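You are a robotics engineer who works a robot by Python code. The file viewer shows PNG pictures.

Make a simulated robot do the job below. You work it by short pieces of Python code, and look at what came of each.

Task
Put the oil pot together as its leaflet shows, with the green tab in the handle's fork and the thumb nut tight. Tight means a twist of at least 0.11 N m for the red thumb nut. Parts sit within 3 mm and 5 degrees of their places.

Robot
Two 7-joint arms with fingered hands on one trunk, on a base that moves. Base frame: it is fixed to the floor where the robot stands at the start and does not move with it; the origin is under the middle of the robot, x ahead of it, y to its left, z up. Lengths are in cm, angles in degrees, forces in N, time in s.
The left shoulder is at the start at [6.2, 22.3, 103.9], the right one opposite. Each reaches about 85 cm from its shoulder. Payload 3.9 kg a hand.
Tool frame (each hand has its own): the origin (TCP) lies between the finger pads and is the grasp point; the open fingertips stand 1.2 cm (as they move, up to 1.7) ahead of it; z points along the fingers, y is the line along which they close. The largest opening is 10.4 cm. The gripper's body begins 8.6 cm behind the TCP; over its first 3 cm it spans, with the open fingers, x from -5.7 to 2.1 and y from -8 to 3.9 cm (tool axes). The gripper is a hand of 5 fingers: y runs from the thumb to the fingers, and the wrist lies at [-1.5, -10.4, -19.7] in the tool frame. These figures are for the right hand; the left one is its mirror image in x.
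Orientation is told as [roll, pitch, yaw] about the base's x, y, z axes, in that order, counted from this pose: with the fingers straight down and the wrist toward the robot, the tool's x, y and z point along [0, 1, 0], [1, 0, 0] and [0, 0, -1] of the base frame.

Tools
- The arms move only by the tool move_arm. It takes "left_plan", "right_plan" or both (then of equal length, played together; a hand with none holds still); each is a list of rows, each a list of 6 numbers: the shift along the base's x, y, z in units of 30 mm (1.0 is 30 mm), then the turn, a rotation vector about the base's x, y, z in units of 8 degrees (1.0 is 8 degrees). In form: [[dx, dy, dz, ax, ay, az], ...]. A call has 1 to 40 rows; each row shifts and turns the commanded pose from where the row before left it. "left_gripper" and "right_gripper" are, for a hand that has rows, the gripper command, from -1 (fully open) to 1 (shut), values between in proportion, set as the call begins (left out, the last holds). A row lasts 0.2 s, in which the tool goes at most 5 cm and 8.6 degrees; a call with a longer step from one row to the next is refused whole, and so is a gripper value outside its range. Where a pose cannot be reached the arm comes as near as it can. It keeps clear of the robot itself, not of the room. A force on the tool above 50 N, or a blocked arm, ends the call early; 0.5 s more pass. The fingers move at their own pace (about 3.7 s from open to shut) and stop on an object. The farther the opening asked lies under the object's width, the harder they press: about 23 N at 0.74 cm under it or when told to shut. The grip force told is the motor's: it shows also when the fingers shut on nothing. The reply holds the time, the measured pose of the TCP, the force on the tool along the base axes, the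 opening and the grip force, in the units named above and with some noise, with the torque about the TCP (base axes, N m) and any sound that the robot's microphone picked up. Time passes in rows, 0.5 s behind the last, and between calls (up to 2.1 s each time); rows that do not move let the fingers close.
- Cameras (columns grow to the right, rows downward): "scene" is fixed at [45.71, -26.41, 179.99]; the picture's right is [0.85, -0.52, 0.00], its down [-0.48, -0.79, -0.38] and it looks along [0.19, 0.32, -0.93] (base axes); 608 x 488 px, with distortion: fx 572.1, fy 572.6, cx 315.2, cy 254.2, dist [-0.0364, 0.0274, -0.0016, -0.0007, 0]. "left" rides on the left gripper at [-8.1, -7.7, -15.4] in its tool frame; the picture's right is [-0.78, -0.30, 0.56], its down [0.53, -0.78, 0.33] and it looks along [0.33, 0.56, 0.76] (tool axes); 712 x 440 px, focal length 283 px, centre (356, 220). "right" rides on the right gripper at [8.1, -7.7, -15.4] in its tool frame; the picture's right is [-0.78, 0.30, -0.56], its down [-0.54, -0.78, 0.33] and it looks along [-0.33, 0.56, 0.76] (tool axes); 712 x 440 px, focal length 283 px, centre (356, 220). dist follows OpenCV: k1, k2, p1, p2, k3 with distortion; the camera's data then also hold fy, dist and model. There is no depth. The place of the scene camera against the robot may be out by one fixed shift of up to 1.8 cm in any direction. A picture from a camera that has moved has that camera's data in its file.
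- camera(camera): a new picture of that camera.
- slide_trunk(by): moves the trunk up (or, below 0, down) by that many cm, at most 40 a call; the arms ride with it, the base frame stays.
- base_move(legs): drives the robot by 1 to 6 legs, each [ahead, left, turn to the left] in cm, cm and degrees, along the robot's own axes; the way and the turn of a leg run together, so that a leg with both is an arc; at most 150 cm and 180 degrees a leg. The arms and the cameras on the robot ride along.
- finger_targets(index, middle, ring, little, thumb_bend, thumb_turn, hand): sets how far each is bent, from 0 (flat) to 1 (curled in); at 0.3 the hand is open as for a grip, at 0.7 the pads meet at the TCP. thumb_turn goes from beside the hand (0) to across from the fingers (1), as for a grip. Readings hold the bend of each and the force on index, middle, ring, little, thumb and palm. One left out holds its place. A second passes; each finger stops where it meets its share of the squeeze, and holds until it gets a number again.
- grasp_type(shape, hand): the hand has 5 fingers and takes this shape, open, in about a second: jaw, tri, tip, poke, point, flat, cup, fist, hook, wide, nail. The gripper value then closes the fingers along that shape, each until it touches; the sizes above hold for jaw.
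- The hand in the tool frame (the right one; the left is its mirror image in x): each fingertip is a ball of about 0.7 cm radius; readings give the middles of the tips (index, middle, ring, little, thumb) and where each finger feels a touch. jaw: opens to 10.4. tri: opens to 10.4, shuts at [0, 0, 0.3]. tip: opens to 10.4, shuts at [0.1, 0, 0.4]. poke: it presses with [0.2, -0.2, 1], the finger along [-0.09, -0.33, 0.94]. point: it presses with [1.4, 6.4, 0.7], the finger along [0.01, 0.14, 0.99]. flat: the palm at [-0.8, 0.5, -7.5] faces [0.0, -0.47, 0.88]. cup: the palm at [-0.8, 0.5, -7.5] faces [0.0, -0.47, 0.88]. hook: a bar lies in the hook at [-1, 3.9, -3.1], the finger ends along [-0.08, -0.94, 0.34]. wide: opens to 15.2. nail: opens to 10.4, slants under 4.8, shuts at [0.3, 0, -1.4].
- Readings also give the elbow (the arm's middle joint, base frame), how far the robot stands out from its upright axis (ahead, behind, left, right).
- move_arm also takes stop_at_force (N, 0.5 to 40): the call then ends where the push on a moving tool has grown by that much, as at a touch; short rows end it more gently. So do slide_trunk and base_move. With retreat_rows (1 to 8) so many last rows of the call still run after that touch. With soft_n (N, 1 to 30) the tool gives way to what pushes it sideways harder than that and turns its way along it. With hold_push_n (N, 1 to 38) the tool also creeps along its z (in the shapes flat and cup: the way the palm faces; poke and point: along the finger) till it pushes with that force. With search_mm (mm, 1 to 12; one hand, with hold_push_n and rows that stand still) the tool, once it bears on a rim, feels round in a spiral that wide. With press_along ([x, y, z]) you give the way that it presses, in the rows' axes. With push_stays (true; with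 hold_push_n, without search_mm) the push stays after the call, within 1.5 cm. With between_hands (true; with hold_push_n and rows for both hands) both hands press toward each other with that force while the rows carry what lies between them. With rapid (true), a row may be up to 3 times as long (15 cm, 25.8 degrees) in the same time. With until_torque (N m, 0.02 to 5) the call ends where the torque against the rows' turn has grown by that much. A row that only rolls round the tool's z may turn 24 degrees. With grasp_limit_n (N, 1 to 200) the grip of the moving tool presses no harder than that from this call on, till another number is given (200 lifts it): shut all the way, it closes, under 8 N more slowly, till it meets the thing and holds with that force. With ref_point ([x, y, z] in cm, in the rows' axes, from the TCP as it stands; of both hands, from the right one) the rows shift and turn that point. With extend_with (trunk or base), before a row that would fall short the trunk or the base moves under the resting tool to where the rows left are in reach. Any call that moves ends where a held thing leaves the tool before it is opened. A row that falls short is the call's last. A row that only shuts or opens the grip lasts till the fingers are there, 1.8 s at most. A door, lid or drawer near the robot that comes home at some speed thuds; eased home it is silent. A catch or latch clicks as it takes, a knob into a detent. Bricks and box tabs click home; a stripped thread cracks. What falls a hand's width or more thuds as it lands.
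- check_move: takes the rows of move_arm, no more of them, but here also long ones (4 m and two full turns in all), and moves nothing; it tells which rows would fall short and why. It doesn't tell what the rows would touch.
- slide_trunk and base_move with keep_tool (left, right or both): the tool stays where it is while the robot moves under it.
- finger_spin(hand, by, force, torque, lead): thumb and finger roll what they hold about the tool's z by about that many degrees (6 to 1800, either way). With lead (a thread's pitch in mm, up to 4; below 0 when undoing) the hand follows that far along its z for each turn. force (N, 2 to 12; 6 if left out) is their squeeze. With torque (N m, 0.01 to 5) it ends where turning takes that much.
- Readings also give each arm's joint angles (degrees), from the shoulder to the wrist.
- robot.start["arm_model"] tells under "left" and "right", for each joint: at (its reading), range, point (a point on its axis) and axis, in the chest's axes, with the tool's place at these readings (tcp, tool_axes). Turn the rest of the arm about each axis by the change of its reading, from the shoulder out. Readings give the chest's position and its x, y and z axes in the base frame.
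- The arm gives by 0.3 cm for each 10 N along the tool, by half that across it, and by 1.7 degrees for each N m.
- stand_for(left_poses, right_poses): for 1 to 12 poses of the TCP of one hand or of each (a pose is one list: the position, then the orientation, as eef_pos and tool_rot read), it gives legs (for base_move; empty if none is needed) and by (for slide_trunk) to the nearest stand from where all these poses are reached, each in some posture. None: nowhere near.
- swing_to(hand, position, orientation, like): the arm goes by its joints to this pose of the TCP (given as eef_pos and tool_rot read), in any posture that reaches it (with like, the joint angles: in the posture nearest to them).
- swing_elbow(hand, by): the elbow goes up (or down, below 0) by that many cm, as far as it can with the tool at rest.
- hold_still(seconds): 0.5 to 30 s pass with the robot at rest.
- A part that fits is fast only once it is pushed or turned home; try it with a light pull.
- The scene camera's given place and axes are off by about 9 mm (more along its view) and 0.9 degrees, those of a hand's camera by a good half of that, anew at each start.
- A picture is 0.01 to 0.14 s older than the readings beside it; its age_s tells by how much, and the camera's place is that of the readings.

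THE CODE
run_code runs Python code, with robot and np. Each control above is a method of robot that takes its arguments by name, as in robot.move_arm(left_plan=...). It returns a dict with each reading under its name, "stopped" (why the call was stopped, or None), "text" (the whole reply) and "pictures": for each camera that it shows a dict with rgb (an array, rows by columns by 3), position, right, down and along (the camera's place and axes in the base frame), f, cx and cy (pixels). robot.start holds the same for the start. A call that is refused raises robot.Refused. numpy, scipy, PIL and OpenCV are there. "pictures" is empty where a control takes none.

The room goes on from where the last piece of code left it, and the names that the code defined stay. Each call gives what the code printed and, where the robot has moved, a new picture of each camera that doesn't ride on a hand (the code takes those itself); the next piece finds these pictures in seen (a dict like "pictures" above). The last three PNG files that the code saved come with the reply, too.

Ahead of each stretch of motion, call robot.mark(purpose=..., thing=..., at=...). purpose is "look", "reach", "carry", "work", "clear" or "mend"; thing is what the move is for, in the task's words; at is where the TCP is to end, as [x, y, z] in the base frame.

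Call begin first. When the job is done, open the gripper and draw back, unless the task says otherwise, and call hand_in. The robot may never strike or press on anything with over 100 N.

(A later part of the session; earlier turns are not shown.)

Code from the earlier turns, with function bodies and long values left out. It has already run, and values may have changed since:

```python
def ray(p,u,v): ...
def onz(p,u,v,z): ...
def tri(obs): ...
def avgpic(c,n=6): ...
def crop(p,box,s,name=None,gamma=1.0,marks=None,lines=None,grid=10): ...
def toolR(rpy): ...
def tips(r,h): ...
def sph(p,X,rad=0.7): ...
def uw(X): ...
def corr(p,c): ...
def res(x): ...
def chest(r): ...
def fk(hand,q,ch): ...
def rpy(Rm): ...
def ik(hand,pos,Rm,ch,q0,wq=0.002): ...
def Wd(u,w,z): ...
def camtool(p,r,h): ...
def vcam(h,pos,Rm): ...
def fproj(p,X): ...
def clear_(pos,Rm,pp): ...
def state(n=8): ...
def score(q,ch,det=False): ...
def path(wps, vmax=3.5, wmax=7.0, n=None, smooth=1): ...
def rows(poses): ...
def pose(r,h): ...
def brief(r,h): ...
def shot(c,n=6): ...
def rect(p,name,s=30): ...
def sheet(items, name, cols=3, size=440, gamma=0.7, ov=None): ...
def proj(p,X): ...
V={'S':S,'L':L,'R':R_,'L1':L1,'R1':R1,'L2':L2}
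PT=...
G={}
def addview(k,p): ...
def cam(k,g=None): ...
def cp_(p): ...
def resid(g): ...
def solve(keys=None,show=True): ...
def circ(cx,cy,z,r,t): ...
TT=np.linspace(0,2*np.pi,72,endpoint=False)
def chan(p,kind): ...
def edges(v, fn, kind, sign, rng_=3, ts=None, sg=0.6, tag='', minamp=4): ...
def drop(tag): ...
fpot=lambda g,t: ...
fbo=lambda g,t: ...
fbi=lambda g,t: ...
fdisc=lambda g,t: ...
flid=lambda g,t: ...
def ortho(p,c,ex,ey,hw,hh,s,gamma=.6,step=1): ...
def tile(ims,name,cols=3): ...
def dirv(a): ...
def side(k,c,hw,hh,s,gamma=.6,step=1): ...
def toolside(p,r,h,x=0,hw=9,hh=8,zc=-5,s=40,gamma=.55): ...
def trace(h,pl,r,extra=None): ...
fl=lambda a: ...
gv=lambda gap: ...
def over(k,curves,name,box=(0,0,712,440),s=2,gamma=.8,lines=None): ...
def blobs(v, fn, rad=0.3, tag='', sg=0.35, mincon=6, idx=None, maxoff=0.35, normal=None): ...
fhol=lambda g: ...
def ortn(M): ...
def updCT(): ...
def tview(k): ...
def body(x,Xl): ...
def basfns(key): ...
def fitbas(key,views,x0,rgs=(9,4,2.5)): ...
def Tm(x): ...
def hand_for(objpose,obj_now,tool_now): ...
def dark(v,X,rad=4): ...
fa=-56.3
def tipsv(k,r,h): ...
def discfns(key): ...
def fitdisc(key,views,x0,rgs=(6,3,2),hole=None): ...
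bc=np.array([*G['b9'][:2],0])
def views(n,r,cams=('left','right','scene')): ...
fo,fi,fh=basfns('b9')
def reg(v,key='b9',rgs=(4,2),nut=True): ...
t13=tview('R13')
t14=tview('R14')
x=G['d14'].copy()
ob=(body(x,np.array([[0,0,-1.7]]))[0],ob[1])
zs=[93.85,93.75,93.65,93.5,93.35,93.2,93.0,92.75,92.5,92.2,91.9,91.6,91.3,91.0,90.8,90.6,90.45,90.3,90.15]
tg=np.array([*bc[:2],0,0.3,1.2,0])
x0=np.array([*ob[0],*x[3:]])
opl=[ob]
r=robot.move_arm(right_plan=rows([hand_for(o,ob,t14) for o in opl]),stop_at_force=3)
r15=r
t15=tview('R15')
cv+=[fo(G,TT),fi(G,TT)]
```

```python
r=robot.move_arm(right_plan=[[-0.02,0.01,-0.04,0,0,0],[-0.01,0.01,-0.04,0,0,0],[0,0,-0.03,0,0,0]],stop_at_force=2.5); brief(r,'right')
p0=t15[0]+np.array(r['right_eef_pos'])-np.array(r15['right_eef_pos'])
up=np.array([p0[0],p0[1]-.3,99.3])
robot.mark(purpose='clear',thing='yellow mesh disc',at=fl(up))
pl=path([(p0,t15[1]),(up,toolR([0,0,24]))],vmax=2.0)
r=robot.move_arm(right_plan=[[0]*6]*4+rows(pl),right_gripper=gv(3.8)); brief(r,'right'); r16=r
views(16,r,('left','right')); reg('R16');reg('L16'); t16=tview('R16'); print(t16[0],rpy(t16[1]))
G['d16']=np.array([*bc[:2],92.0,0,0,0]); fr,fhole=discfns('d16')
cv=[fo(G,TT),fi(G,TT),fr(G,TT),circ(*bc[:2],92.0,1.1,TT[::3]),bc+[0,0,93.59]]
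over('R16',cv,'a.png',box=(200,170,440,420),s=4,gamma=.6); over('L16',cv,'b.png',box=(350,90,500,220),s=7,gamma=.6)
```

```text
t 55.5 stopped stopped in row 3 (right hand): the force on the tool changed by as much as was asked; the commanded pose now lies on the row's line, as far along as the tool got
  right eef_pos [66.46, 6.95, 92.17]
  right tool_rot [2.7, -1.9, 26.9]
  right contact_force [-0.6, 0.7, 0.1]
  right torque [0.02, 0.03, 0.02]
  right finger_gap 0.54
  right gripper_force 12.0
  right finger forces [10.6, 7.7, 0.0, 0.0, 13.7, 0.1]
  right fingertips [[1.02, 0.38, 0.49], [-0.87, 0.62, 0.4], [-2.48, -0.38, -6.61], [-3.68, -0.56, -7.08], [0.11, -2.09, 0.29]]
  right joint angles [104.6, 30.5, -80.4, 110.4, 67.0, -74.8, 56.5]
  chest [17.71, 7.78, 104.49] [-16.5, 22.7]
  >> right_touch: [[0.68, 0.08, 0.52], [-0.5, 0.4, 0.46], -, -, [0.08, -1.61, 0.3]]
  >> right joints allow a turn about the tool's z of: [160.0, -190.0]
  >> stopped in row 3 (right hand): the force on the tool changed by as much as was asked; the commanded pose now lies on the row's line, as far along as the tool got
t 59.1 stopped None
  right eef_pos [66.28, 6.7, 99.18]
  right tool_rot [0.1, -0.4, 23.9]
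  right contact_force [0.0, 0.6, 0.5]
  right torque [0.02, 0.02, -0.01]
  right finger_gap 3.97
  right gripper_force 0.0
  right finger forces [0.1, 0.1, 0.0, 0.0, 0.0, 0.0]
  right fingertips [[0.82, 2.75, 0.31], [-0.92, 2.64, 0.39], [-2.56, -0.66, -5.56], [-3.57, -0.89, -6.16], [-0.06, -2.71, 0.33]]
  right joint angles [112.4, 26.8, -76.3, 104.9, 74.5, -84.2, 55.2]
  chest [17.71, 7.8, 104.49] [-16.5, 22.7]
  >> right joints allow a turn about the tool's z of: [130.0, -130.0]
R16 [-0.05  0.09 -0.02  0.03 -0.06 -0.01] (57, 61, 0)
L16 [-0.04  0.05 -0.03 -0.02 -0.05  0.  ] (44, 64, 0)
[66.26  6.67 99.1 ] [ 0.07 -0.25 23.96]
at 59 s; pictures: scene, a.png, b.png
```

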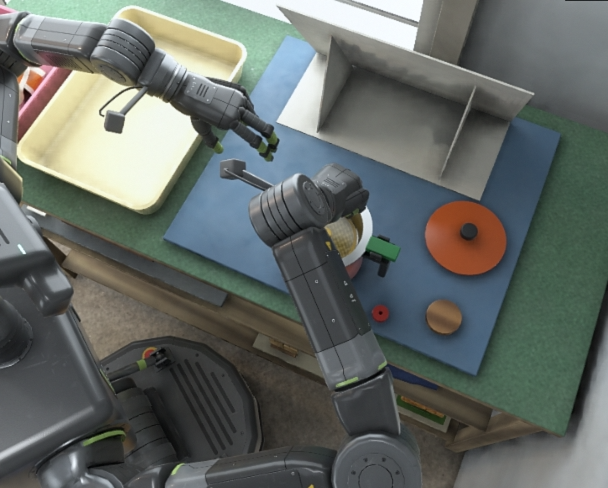

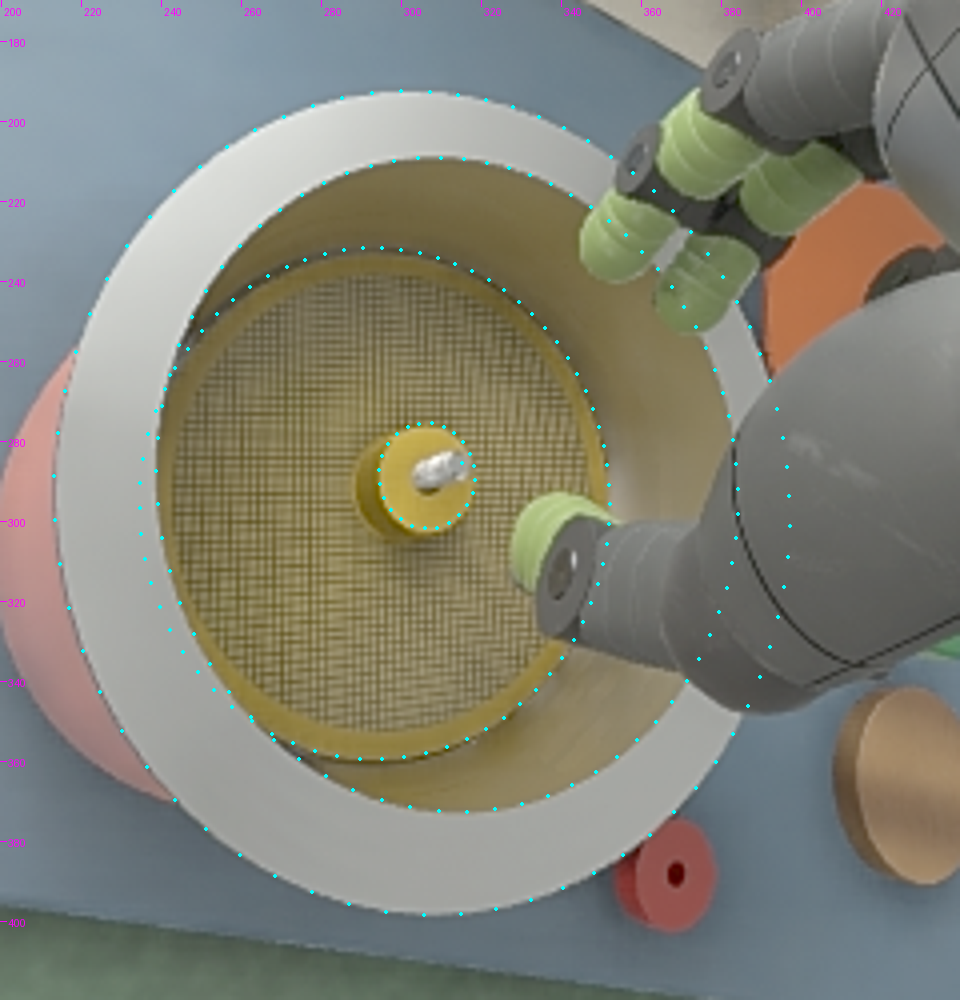

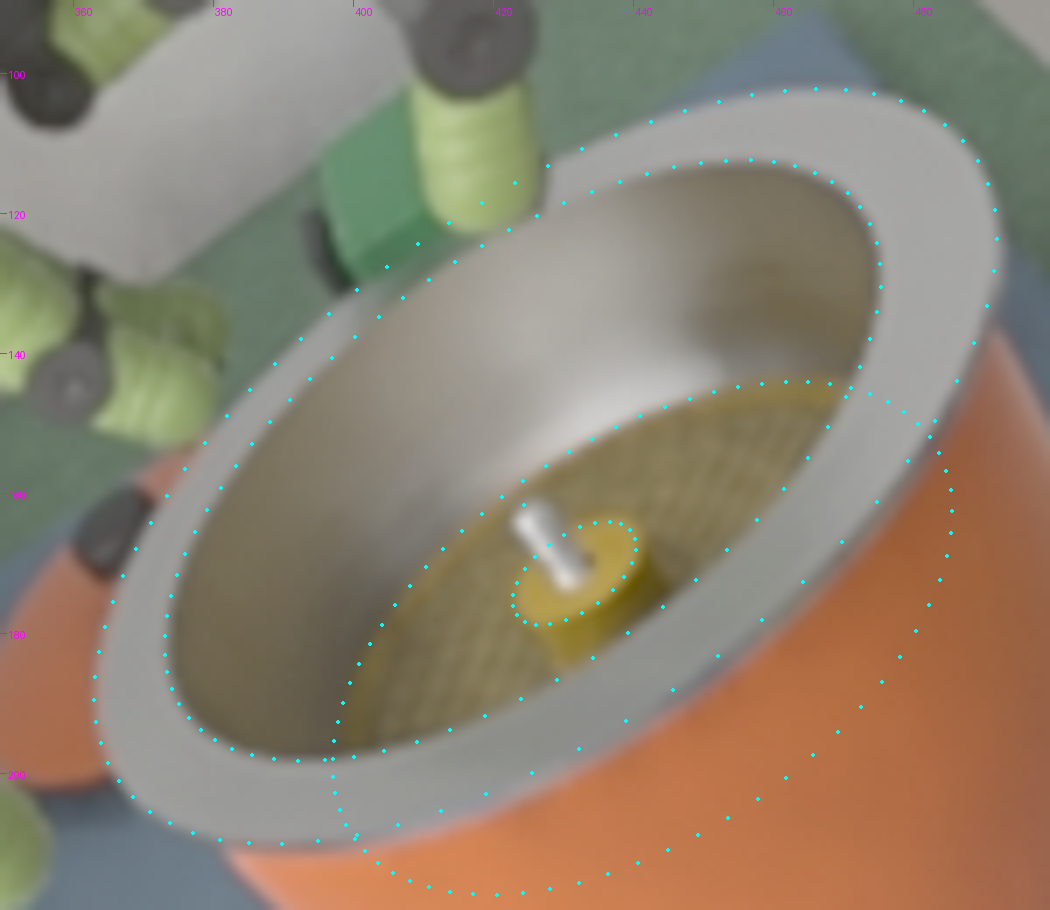

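```python
nut=G['Pnut'].copy(); Rn=toolR([0,0,-14]); pn=np.array([*nut[:2],84.6])
robot.mark(purpose='reach',thing='red thumb nut',at=fl(pn))
r=robot.grasp_type(shape='tip',hand='right'); print(r['right_fingertips'])
pl=path([t16,(np.array([67.2,-4.8,99.0]),toolR([0,0,-4])),(np.array([67.8,-8.1,95]),toolR([0,0,-13])),(pn+[0,0,3.0],Rn)],vmax=2.2)
def handle_clear(X):
    d=X-np.array([*G['pot'][:2],0]); a=d@dirv(fa); l=d@dirv(fa+90); z=d[2]
    bx=lambda a0,a1,hw,z0,z1:np.linalg.norm([max(a0-a,0,a-a1),max(abs(l)-hw,0),max(z0-z,0,z-z1)])
    return min(bx(6,11.6,1.85,93.2,95.6),bx(6,12.6,1.3,94.6,95.5),bx(9.8,11.6,1.1,86,94),np.hypot(max(np.hypot(a,l)-7.8,0),max(z-94.9,0)))
for p_,R__ in pl: print(p_,[round(handle_clear(p_+R__@np.array(x)),1) for x in ([.3,5,1.3],[0,-5,1.2],[2.4,4.3,-7],[2.1,-8,-11.6],[8.1,-7.7,-13.6])])
ck=robot.check_move(right_plan=rows(pl))['text']; assert 'every row is in reach' in ck
r=robot.move_arm(right_plan=rows(pl),right_gripper=gv(4.0)); brief(r,'right'); r17=r
views(17,r,('right','scene')); PT['nut'].append(dark('R17',G['Pnut'],8)); edges('R17',flid,'red',-1,4,tag='init',sg=1); solve(['dvR17']); t17=tview('R17'); print(t17[0],rpy(t17[1]))
over('R17',[fo(G,TT),flid(G,TT),circ(*nut,1.38,TT[::3])],'a.png',lines=[sph(cam('R17'),X,.6) for X in tipsv('R17',r,'right')])
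tile([ortho(V['R17'],G['Pnut'],dirv(-14),dirv(76),2,2,120),side('R17',[*nut[:2],84],3,4,60)],'b.png',2)
```

```text
[[0.1, 5.78, 0.3], [-0.93, -0.38, -4.42], [-2.56, -0.66, -5.56], [-3.57, -0.89, -6.16], [-0.05, -5.91, 0.24]]
[66.26  6.67 99.1 ] [np.float64(2.9), np.float64(3.0), np.float64(11.2), np.float64(15.8), np.float64(18.0)]
[66.3   5.92 99.1 ] [np.float64(2.9), np.float64(3.0), np.float64(11.2), np.float64(15.8), np.float64(18.0)]
[66.38  4.48 99.1 ] [np.float64(2.9), np.float64(3.0), np.float64(11.2), np.float64(15.8), np.float64(17.9)]
[66.51  2.44 99.09] [np.float64(2.5), np.float64(3.0), np.float64(10.9), np.float64(15.8), np.float64(17.8)]
[66.67  0.24 99.08] [np.float64(2.2), np.float64(3.1), np.float64(10.5), np.float64(15.9), np.float64(17.8)]
[66.86 -1.76 99.06] [np.float64(2.2), np.float64(3.7), np.float64(10.5), np.float64(15.9), np.float64(17.8)]
[67.05 -3.58 99.03] [np.float64(2.1), np.float64(4.5), np.float64(10.4), np.float64(16.0), np.float64(17.7)]
[67.26 -5.24 98.91] [np.float64(2.4), np.float64(5.3), np.float64(10.3), np.float64(16.0), np.float64(17.6)]
[67.55 -6.99 97.49] [np.float64(3.3), np.float64(5.9), np.float64(9.0), np.float64(14.9), np.float64(16.2)]
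[67.78 -8.06 95.4 ] [np.float64(4.6), np.float64(6.4), np.float64(7.3), np.float64(13.0), np.float64(14.1)]
[67.84 -8.1  93.51] [np.float64(5.3), np.float64(6.4), np.float64(5.6), np.float64(11.2), np.float64(12.2)]
[67.88 -8.07 91.47] [np.float64(5.7), np.float64(6.3), np.float64(3.9), np.float64(9.3), np.float64(10.2)]
[67.9 -8.  89.6] [np.float64(5.7), np.float64(6.2), np.float64(2.7), np.float64(7.7), np.float64(8.3)]
[67.91 -7.92 88.28] [np.float64(5.6), np.float64(6.1), np.float64(2.4), np.float64(6.6), np.float64(7.0)]
[67.91 -7.86 87.6 ] [np.float64(5.6), np.float64(6.0), np.float64(2.4), np.float64(6.0), np.float64(6.3)]
t 63.7 stopped None
  right eef_pos [67.92, -8.14, 87.76]
  right tool_rot [-0.4, 0.0, -13.9]
  right contact_force [0.2, -0.6, -0.3]
  right torque [-0.01, 0.01, 0.02]
  right finger_gap 4.19
  right gripper_force 0.0
  right finger forces [0.0, 0.1, 0.0, 0.1, 0.1, 0.0]
  right fingertips [[0.13, 2.66, 0.44], [-0.83, -0.37, -4.65], [-2.56, -0.66, -5.56], [-3.57, -0.89, -6.16], [-0.06, -2.76, 0.39]]
  right joint angles [103.4, 42.9, -86.6, 116.2, 57.2, -92.0, 85.6]
  chest [17.7, 7.65, 104.63] [-16.5, 22.7]
  >> right joints allow a turn about the tool's z of: [120.0, -230.0]
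rms 0.7123384473031342
dvR17 [-0.14  0.02 -0.01 -0.03 -0.22 -0.01] +- [0.06 0.03 0.03 0.05 0.15 0.06]
[67.9  -7.97 87.7 ] [ -0.32   0.19 -13.92]
at 64 s; pictures: scene, a.png, b.png
```

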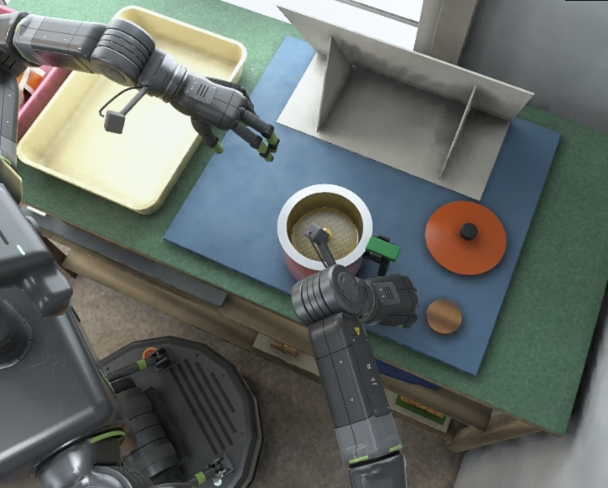

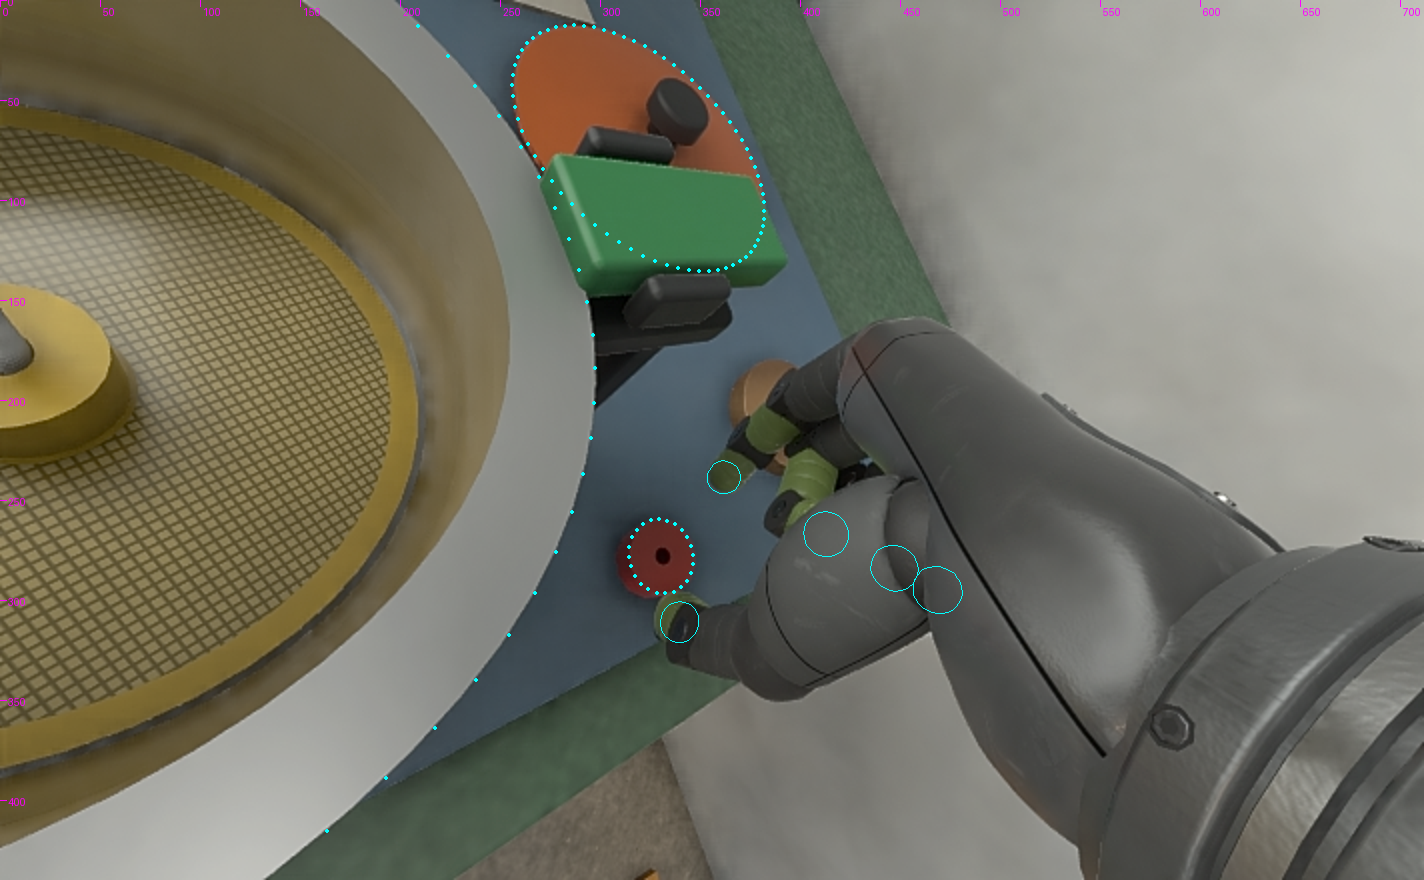

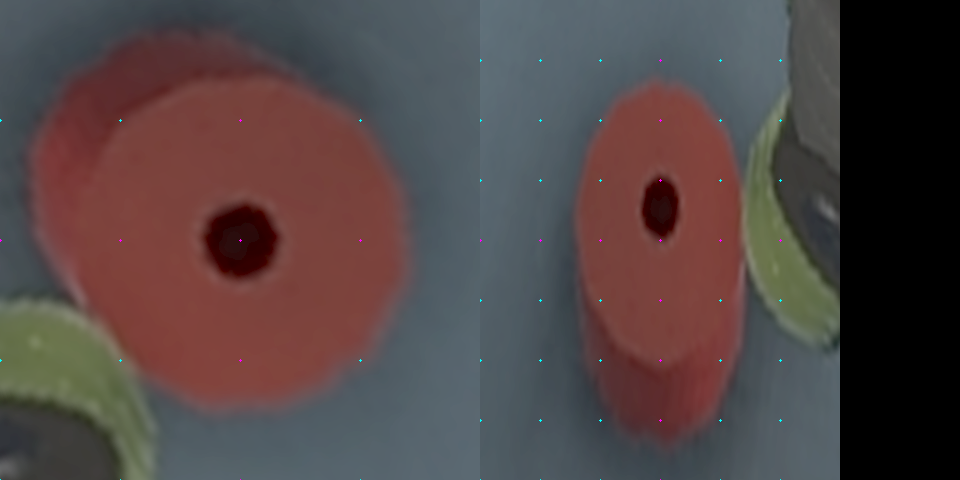

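```python
pn=np.array([*nut[:2],84.55])-0.03*Rn[:,0]+0.08*Rn[:,0]
pl=path([t17,(pn,Rn)],vmax=.55)
r=robot.move_arm(right_plan=rows(pl),stop_at_force=2.5); brief(r,'right'); r18=r
views(18,r,('right',)); PT['nut'].append(dark('R18',G['Pnut'],8)); edges('R18',flid,'red',-1,4,tag='init',sg=1); solve(['dvR18']); t18=tview('R18'); print(t18[0],rpy(t18[1]), 'nut in tool',t18[1].T@(nut-t18[0]))
over('R18',[circ(*nut,1.38,TT[::3])],'a.png',box=(290,190,430,350),s=6,gamma=.55,lines=[sph(cam('R18'),X,.6) for X in tipsv('R18',r,'right')])
```

```text
t 65.9 stopped None
  right eef_pos [67.93, -7.84, 84.47]
  right tool_rot [-0.1, -0.1, -14.0]
  right contact_force [-0.1, 0.3, -0.2]
  right torque [0.0, -0.03, 0.02]
  right finger_gap 4.19
  right gripper_force 0.1
  right finger forces [0.1, 0.0, 0.0, 0.0, 0.1, 0.0]
  right fingertips [[0.13, 2.66, 0.44], [-0.83, -0.37, -4.65], [-2.56, -0.66, -5.56], [-3.57, -0.89, -6.16], [-0.06, -2.76, 0.39]]
  right joint angles [100.6, 42.9, -89.3, 116.7, 53.3, -89.3, 88.1]
  chest [17.69, 7.65, 104.64] [-16.5, 22.7]
  >> right joints allow a turn about the tool's z of: [100.0, -230.0]
rms 0.7136258970649338
dvR18 [-0.15  0.02 -0.   -0.02 -0.03  0.01] +- [0.03 0.02 0.04 0.06 0.07 0.06]
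[67.84 -7.75 84.51] [  0.12   0.15 -14.07] nut in tool [-0.1   0.09 -0.03]
at 66 s; pictures: scene, a.png
```

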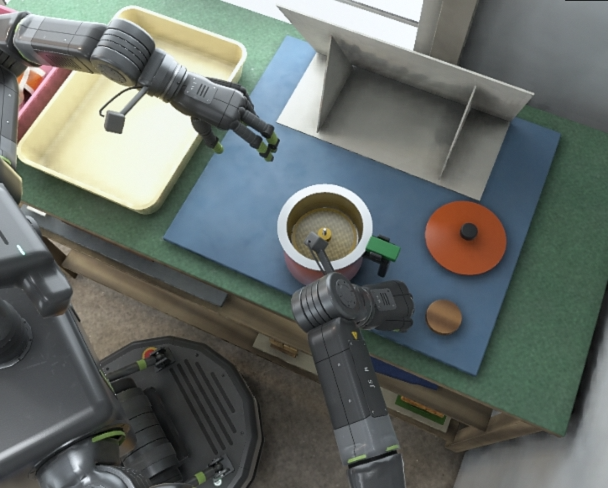

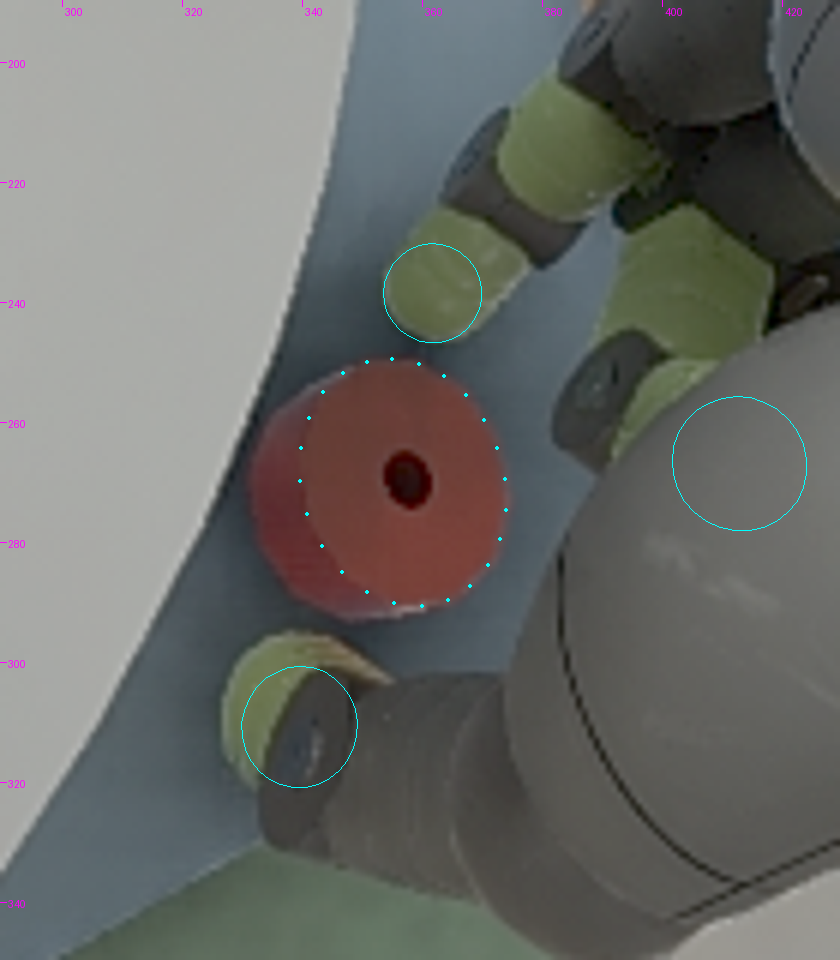

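```python
d=(-0.12*Rn[:,0]+[0,0,-0.05])/3
r=robot.move_arm(right_plan=[[*map(float,d),0,0,0],[0]*6,[0]*6,[0]*6,[0]*6],right_gripper=1,grasp_limit_n=8); brief(r,'right'); r19=r
views(19,r,('right',)); G['dvR19']=G['dvR18'].copy(); t19=tview('R19')
def nutfn(key): return lambda g,t:body(g[key],circ(0,0,0,1.39,t))
def fitnut(key,x0,vr,vl=None):
    G[key]=np.array(x0,float); _,a,b=dark(vr,G[key][:3],8); print('hole',a,b)
    return a,b
over('R19',[circ(*nut,1.38,TT[::3])],'a.png',box=(290,190,430,350),s=6,gamma=.55,lines=[sph(cam('R19'),X,.6) for X in tipsv('R19',r,'right')])
if r['right_finger forces'][0]>3 and r['right_finger forces'][4]>3:
    robot.mark(purpose='carry',thing='red thumb nut',at=fl(bc+[0,0,94.6]))
    pl=path([t19,(t19[0]+[0,-.15,4],t19[1])],vmax=1.2)
    r=robot.move_arm(right_plan=rows(pl)); brief(r,'right'); r20=r
    views(20,r,('right',)); G['dvR20']=G['dvR18'].copy(); t20=tview('R20')
    over('R20',[circ(*(nut+t20[0]-t19[0]),1.38,TT[::3])],'b.png',box=(290,190,430,350),s=6,gamma=.55,lines=[sph(cam('R20'),X,.6) for X in tipsv('R20',r,'right')])
```

```text
t 67.5 stopped None
  right eef_pos [67.88, -7.96, 84.58]
  right tool_rot [-0.1, -0.1, -13.9]
  right contact_force [-1.0, -0.9, -0.2]
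  right torque [-0.01, 0.04, 0.01]
  right finger_gap 2.58
  right gripper_force 8.0
  right finger forces [6.5, 0.1, 0.1, 0.0, 6.5, 0.1]
  right fingertips [[-0.05, 1.9, 0.45], [-0.86, -0.42, -5.11], [-2.46, -0.74, -5.87], [-3.57, -0.83, -6.57], [0.0, -1.97, 0.24]]
  right joint angles [100.6, 43.1, -89.3, 116.9, 53.3, -89.2, 88.0]
  chest [17.69, 7.65, 104.64] [-16.5, 22.7]
  >> left_mean force: [0.1, -0.07, 0.04]
  >> right_mean force: [0.2, 0.2, 0.23]
  >> right_touch: [[0.05, 1.45, 0.39], -, -, -, [-0.24, -1.29, 0.27]]
  >> right joints allow a turn about the tool's z of: [100.0, -230.0]
t 69.3 stopped None
  right eef_pos [67.87, -8.07, 88.57]
  right tool_rot [-0.1, -0.1, -13.9]
  right contact_force [-0.3, -0.5, -0.1]
  right torque [-0.05, 0.0, -0.02]
  right finger_gap 2.52
  right gripper_force 8.2
  right finger forces [6.8, 0.0, 0.0, 0.0, 6.8, 0.0]
  right fingertips [[-0.05, 1.9, 0.45], [-0.95, -0.31, -5.86], [-2.51, -0.42, -6.63], [-3.75, -0.37, -7.01], [0.0, -1.97, 0.24]]
  right joint angles [105.5, 43.2, -87.2, 116.4, 58.8, -91.7, 85.9]
  chest [17.76, 7.77, 104.48] [-16.5, 22.7]
  >> right_touch: [[0.14, 1.31, 0.39], -, -, -, [-0.23, -1.21, 0.2]]
  >> right joints allow a turn about the tool's z of: [120.0, -230.0]
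at 69 s; pictures: scene, a.png, b.png
```

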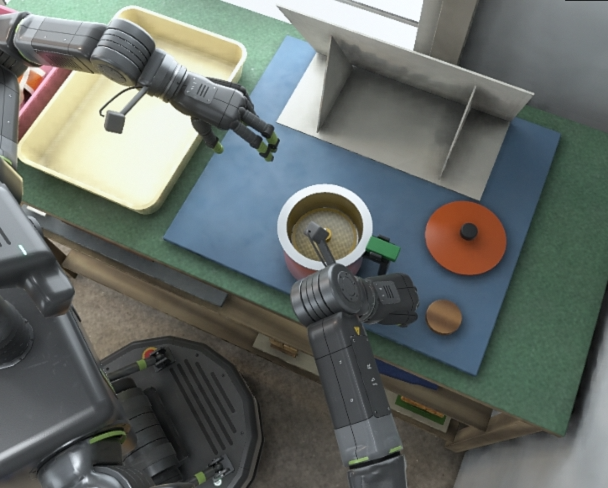

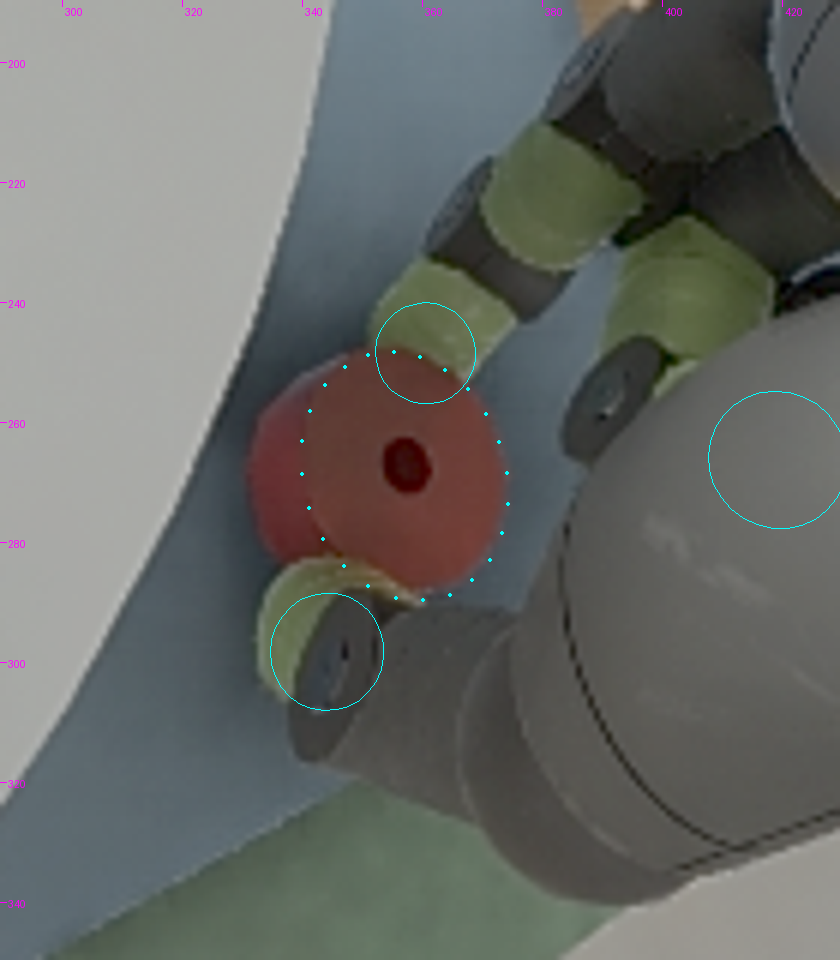

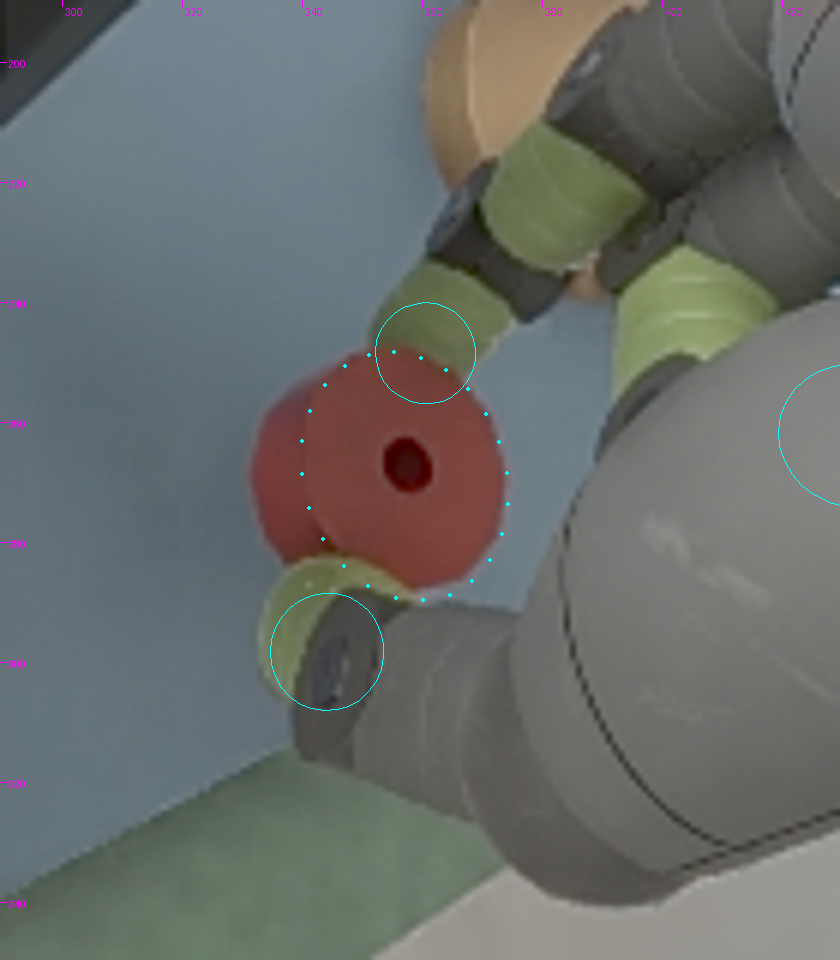

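```python
Rs=toolR([0,0,45]); nt=np.array([-0.03,0.22,-0.03])
ps=bc+[0,0,95.5]-Rs@nt
pl=path([t20,(np.array([67.7,-8.0,95.5]),toolR([0,0,-12])),(np.array([67.1,-4.3,99.0]),toolR([0,0,5])),(np.array([66.0,4.8,98.3]),toolR([0,0,38])),(ps,Rs)],vmax=2.2,wmax=6.5)
for p_,R__ in pl: print(p_,[round(handle_clear(p_+R__@np.array(x)),1) for x in ([0,2.6,1.3],[1.4,0,1.2],[2.4,4.3,-7])])
ck=robot.check_move(right_plan=rows(pl))['text']; assert 'every row is in reach' in ck
r=robot.move_arm(right_plan=rows(pl)); brief(r,'right'); r21=r
views(21,r,('left','right')); reg('R21',nut=False);reg('L21'); t21=tview('R21'); print(t21[0],rpy(t21[1]))
X=t21[0]+t21[1]@nt; print(X)
cv=[fo(G,TT),fi(G,TT),circ(*bc[:2],92.0,1.1,TT[::3]),bc+[0,0,93.59],circ(*X,1.39,TT[::3]),circ(*(X-[0,0,1.2]),1.39,TT[::3]),X]
over('R21',cv,'a.png',box=(300,220,400,320),s=9,gamma=.7); over('L21',cv,'b.png',box=(380,115,460,195),s=11,gamma=.7)
```

```text
[67.95 -7.96 88.42] [np.float64(5.3), np.float64(4.5), np.float64(2.5)]
[67.95 -7.97 89.12] [np.float64(5.3), np.float64(4.5), np.float64(2.6)]
[67.93 -7.98 90.46] [np.float64(5.3), np.float64(4.6), np.float64(3.2)]
[67.87 -7.99 92.32] [np.float64(5.3), np.float64(4.4), np.float64(4.5)]
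[67.78 -8.   94.24] [np.float64(4.8), np.float64(4.0), np.float64(6.2)]
[67.67 -7.95 95.88] [np.float64(4.4), np.float64(4.0), np.float64(7.7)]
[67.48 -6.93 97.53] [np.float64(3.4), np.float64(3.8), np.float64(9.0)]
[67.23 -5.24 98.76] [np.float64(2.5), np.float64(3.6), np.float64(10.2)]
[67.01 -3.68 99.  ] [np.float64(2.2), np.float64(3.2), np.float64(10.4)]
[66.8  -2.01 98.96] [np.float64(2.1), np.float64(2.9), np.float64(10.4)]
[66.58 -0.22 98.88] [np.float64(2.0), np.float64(2.7), np.float64(10.3)]
[66.37  1.58 98.75] [np.float64(2.1), np.float64(2.6), np.float64(10.6)]
[66.18  3.27 98.56] [np.float64(2.4), np.float64(2.5), np.float64(10.7)]
[66.01  4.71 98.32] [np.float64(2.1), np.float64(2.2), np.float64(10.4)]
[65.89  5.72 97.32] [np.float64(1.1), np.float64(1.2), np.float64(9.4)]
[65.82  6.31 96.09] [np.float64(0.0), np.float64(0.0), np.float64(8.2)]
[65.78  6.59 95.47] [np.float64(0.0), np.float64(0.0), np.float64(7.6)]
t 73.0 stopped None
  right eef_pos [65.69, 6.48, 95.57]
  right tool_rot [-0.1, 0.0, 45.0]
  right contact_force [-0.7, -0.3, 0.8]
  right torque [0.03, -0.02, -0.02]
  right finger_gap 2.36
  right gripper_force 8.1
  right finger forces [6.7, 0.1, 0.0, 0.0, 6.7, 0.1]
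  right fingertips [[-0.05, 1.9, 0.45], [-0.95, -0.31, -5.86], [-2.51, -0.42, -6.63], [-3.75, -0.37, -7.01], [0.01, -1.94, 0.26]]
  right joint angles [106.3, 31.5, -76.0, 106.1, 80.1, -73.0, 32.1]
  chest [17.74, 7.77, 104.62] [-16.5, 22.7]
  >> right_touch: [[0.06, 1.38, 0.38], -, -, -, [-0.12, -1.28, 0.3]]
  >> right joints allow a turn about the tool's z of: [170.0, -140.0]
R21 [ 0.03  0.09 -0.   -0.02  0.01 -0.01] (53, 51, 1)
L21 [-0.04  0.06 -0.04 -0.01 -0.09  0.01] (39, 60, 0)
[65.62  6.38 95.45] [-0.13 -0.06 44.98]
[65.8   6.51 95.48]
at 73 s; pictures: scene, a.png, b.png
```

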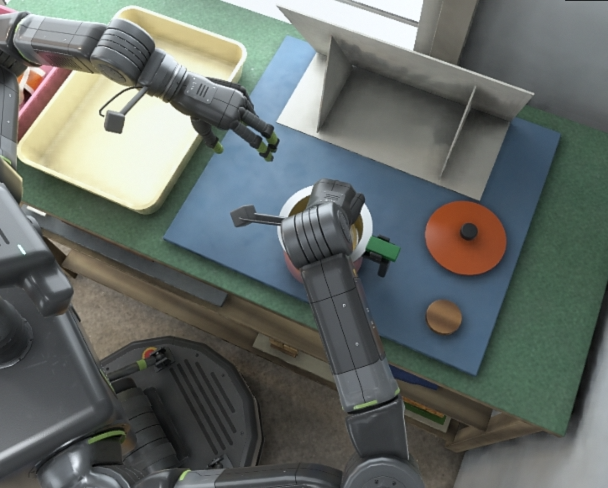

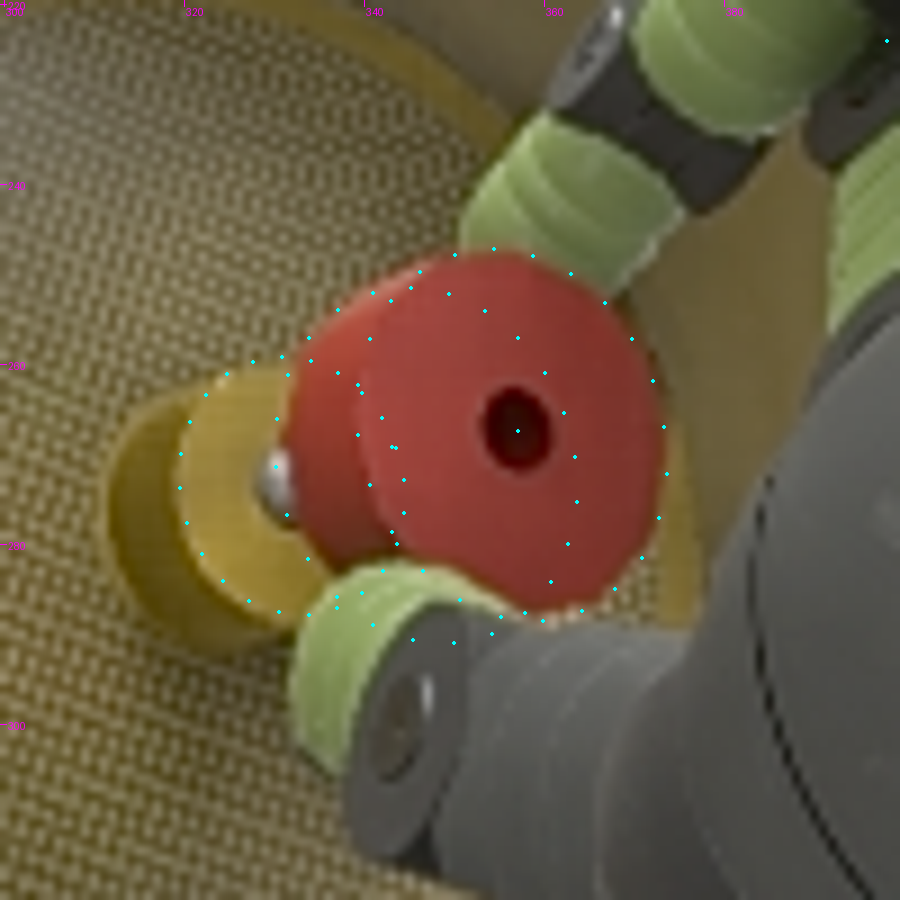

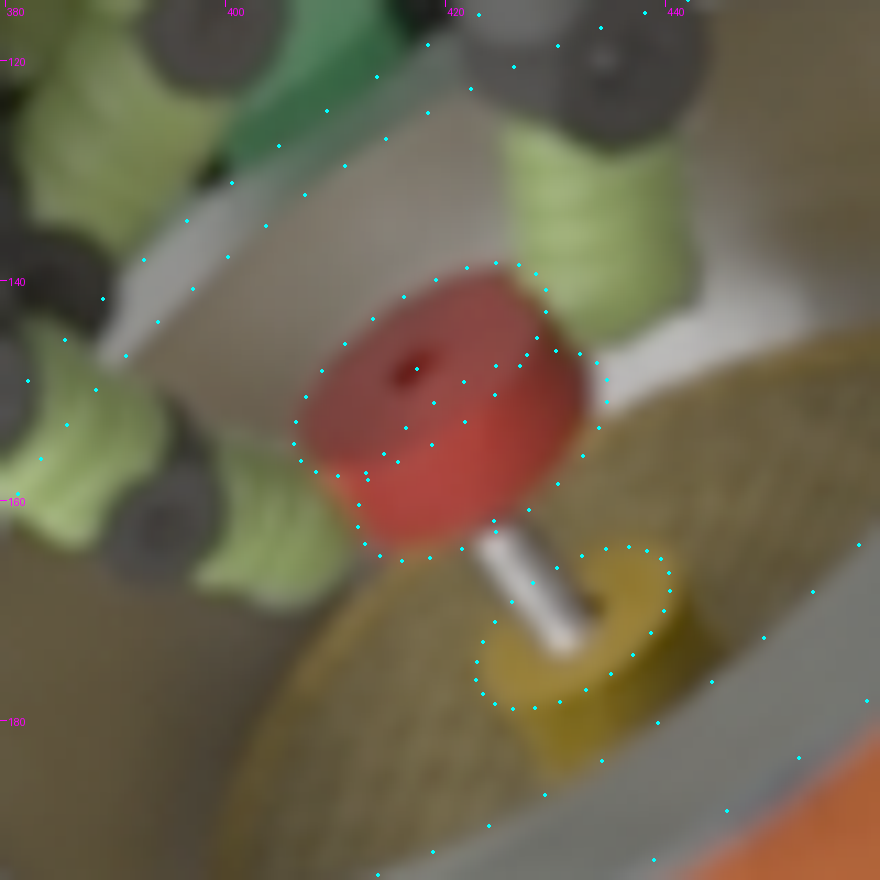

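```python
def nutpos(n,X):
    o=[dark('R%d'%n,X,8),dark('L%d'%n,X,3.2)]; return tri([(cam(v),a,b) for v,a,b in o])
Xn,e=nutpos(21,X); print(Xn,e,t21[1].T@(Xn-t21[0]))
tile([side('R16',bc+[0,0,93],1.5,2,110,1,.5),side('L16',bc+[0,0,93],1.5,2,110,1,.5),side('R15',bc+[0,0,93],1.5,2,110,1,.5),side('S17',bc+[0,0,93],1.5,2,110,1,.5),
 side('L21',bc+[0,0,94],2,2.5,82,1,.5),side('R21',bc+[0,0,93],2,2.5,82,1,.5),side('R8',bc+[0,0,92],2,2.5,82,1,.5),side('L9',bc+[0,0,92],2,2.5,82,1,.5)],'a.png',4)
print(tri([(cam('R16'),313.3,285.7),(cam('L16'),425.0,162.7)]))
crop(V['R16'],(295,270,325,300),25,'b.png',1,marks=proj(cam('R16'),bc+[0,0,93.55]),grid=5)
```

```text
[65.85  6.55 95.5 ] [0.05, 0.05] [-0.04  0.28 -0.05]
(array([65.88,  6.8 , 93.51]), [0.02, 0.02])
at 73 s; pictures: a.png, b.png
```

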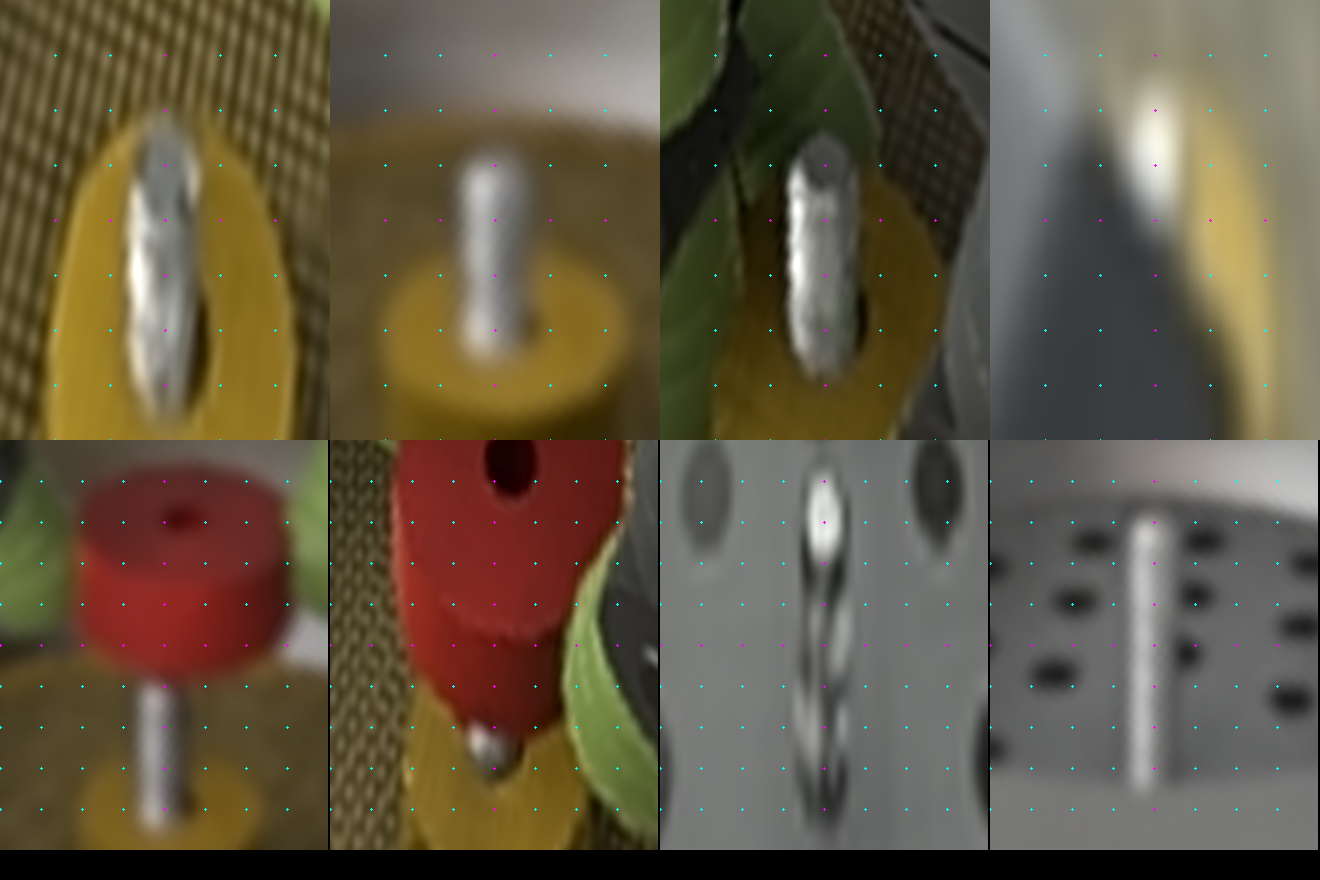

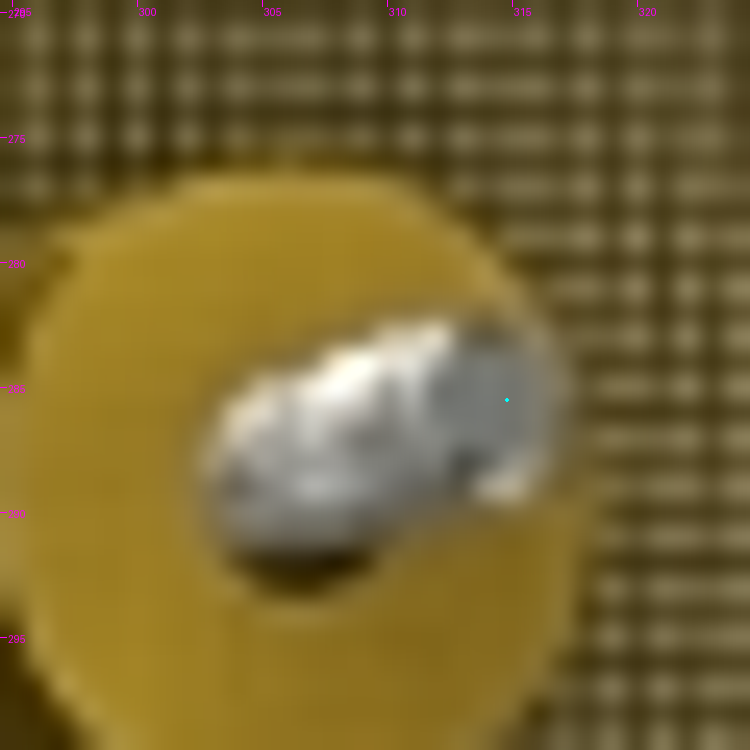

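```python
r=robot.move_arm(right_plan=[[.06/3,.1/3,-.2/3,0,0,0],[.06/3,.09/3,-.25/3,0,0,0],[0,0,-.15/3,0,0,0],[0,0,-.08/3,0,0,0]],stop_at_force=2.5); brief(r,'right'); r22=r
views(22,r,('left','right')); reg('R22',nut=False);reg('L22'); t22=tview('R22'); print(t22[0],rpy(t22[1]))
nt=np.array([-0.04,0.28,-0.05])
Xn,e=nutpos(22,t22[0]+t22[1]@nt); print(Xn,e,t22[1].T@(Xn-t22[0]),'off',Xn[:2]-bc[:2])
tile([side('L22',bc+[0,0,94],2.5,2.5,100,1,.5),side('R22',bc+[0,0,94],2.5,2.5,100,1,.5)],'a.png',2)
```

```text
t 74.1 stopped None
  right eef_pos [65.9, 6.57, 95.0]
  right tool_rot [-0.2, -0.1, 44.9]
  right contact_force [0.4, 0.0, 0.6]
  right torque [-0.01, 0.01, 0.04]
  right finger_gap 2.36
  right gripper_force 7.5
  right finger forces [6.6, 0.0, 0.1, 0.0, 6.7, 0.1]
  right fingertips [[-0.05, 1.9, 0.45], [-0.95, -0.31, -5.86], [-2.51, -0.42, -6.63], [-3.75, -0.37, -7.01], [0.01, -1.94, 0.26]]
  right joint angles [105.6, 31.4, -76.4, 105.9, 79.4, -72.5, 32.1]
  chest [17.74, 7.78, 104.62] [-16.5, 22.7]
  >> right_touch: [[0.11, 1.44, 0.43], -, -, -, [-0.24, -1.25, 0.32]]
  >> right joints allow a turn about the tool's z of: [170.0, -140.0]
R22 [ 0.05  0.08 -0.12 -0.02  0.02 -0.  ] (53, 51, 1)
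L22 [-0.04  0.06 -0.04 -0.01 -0.08 -0.  ] (35, 56, 0)
[65.85  6.5  94.85] [-0.12 -0.05 44.81]
[65.99  6.66 94.97] [0.02, 0.02] [ 0.01  0.21 -0.12] off [ 0.03 -0.07]
at 74 s; pictures: scene, a.png
```

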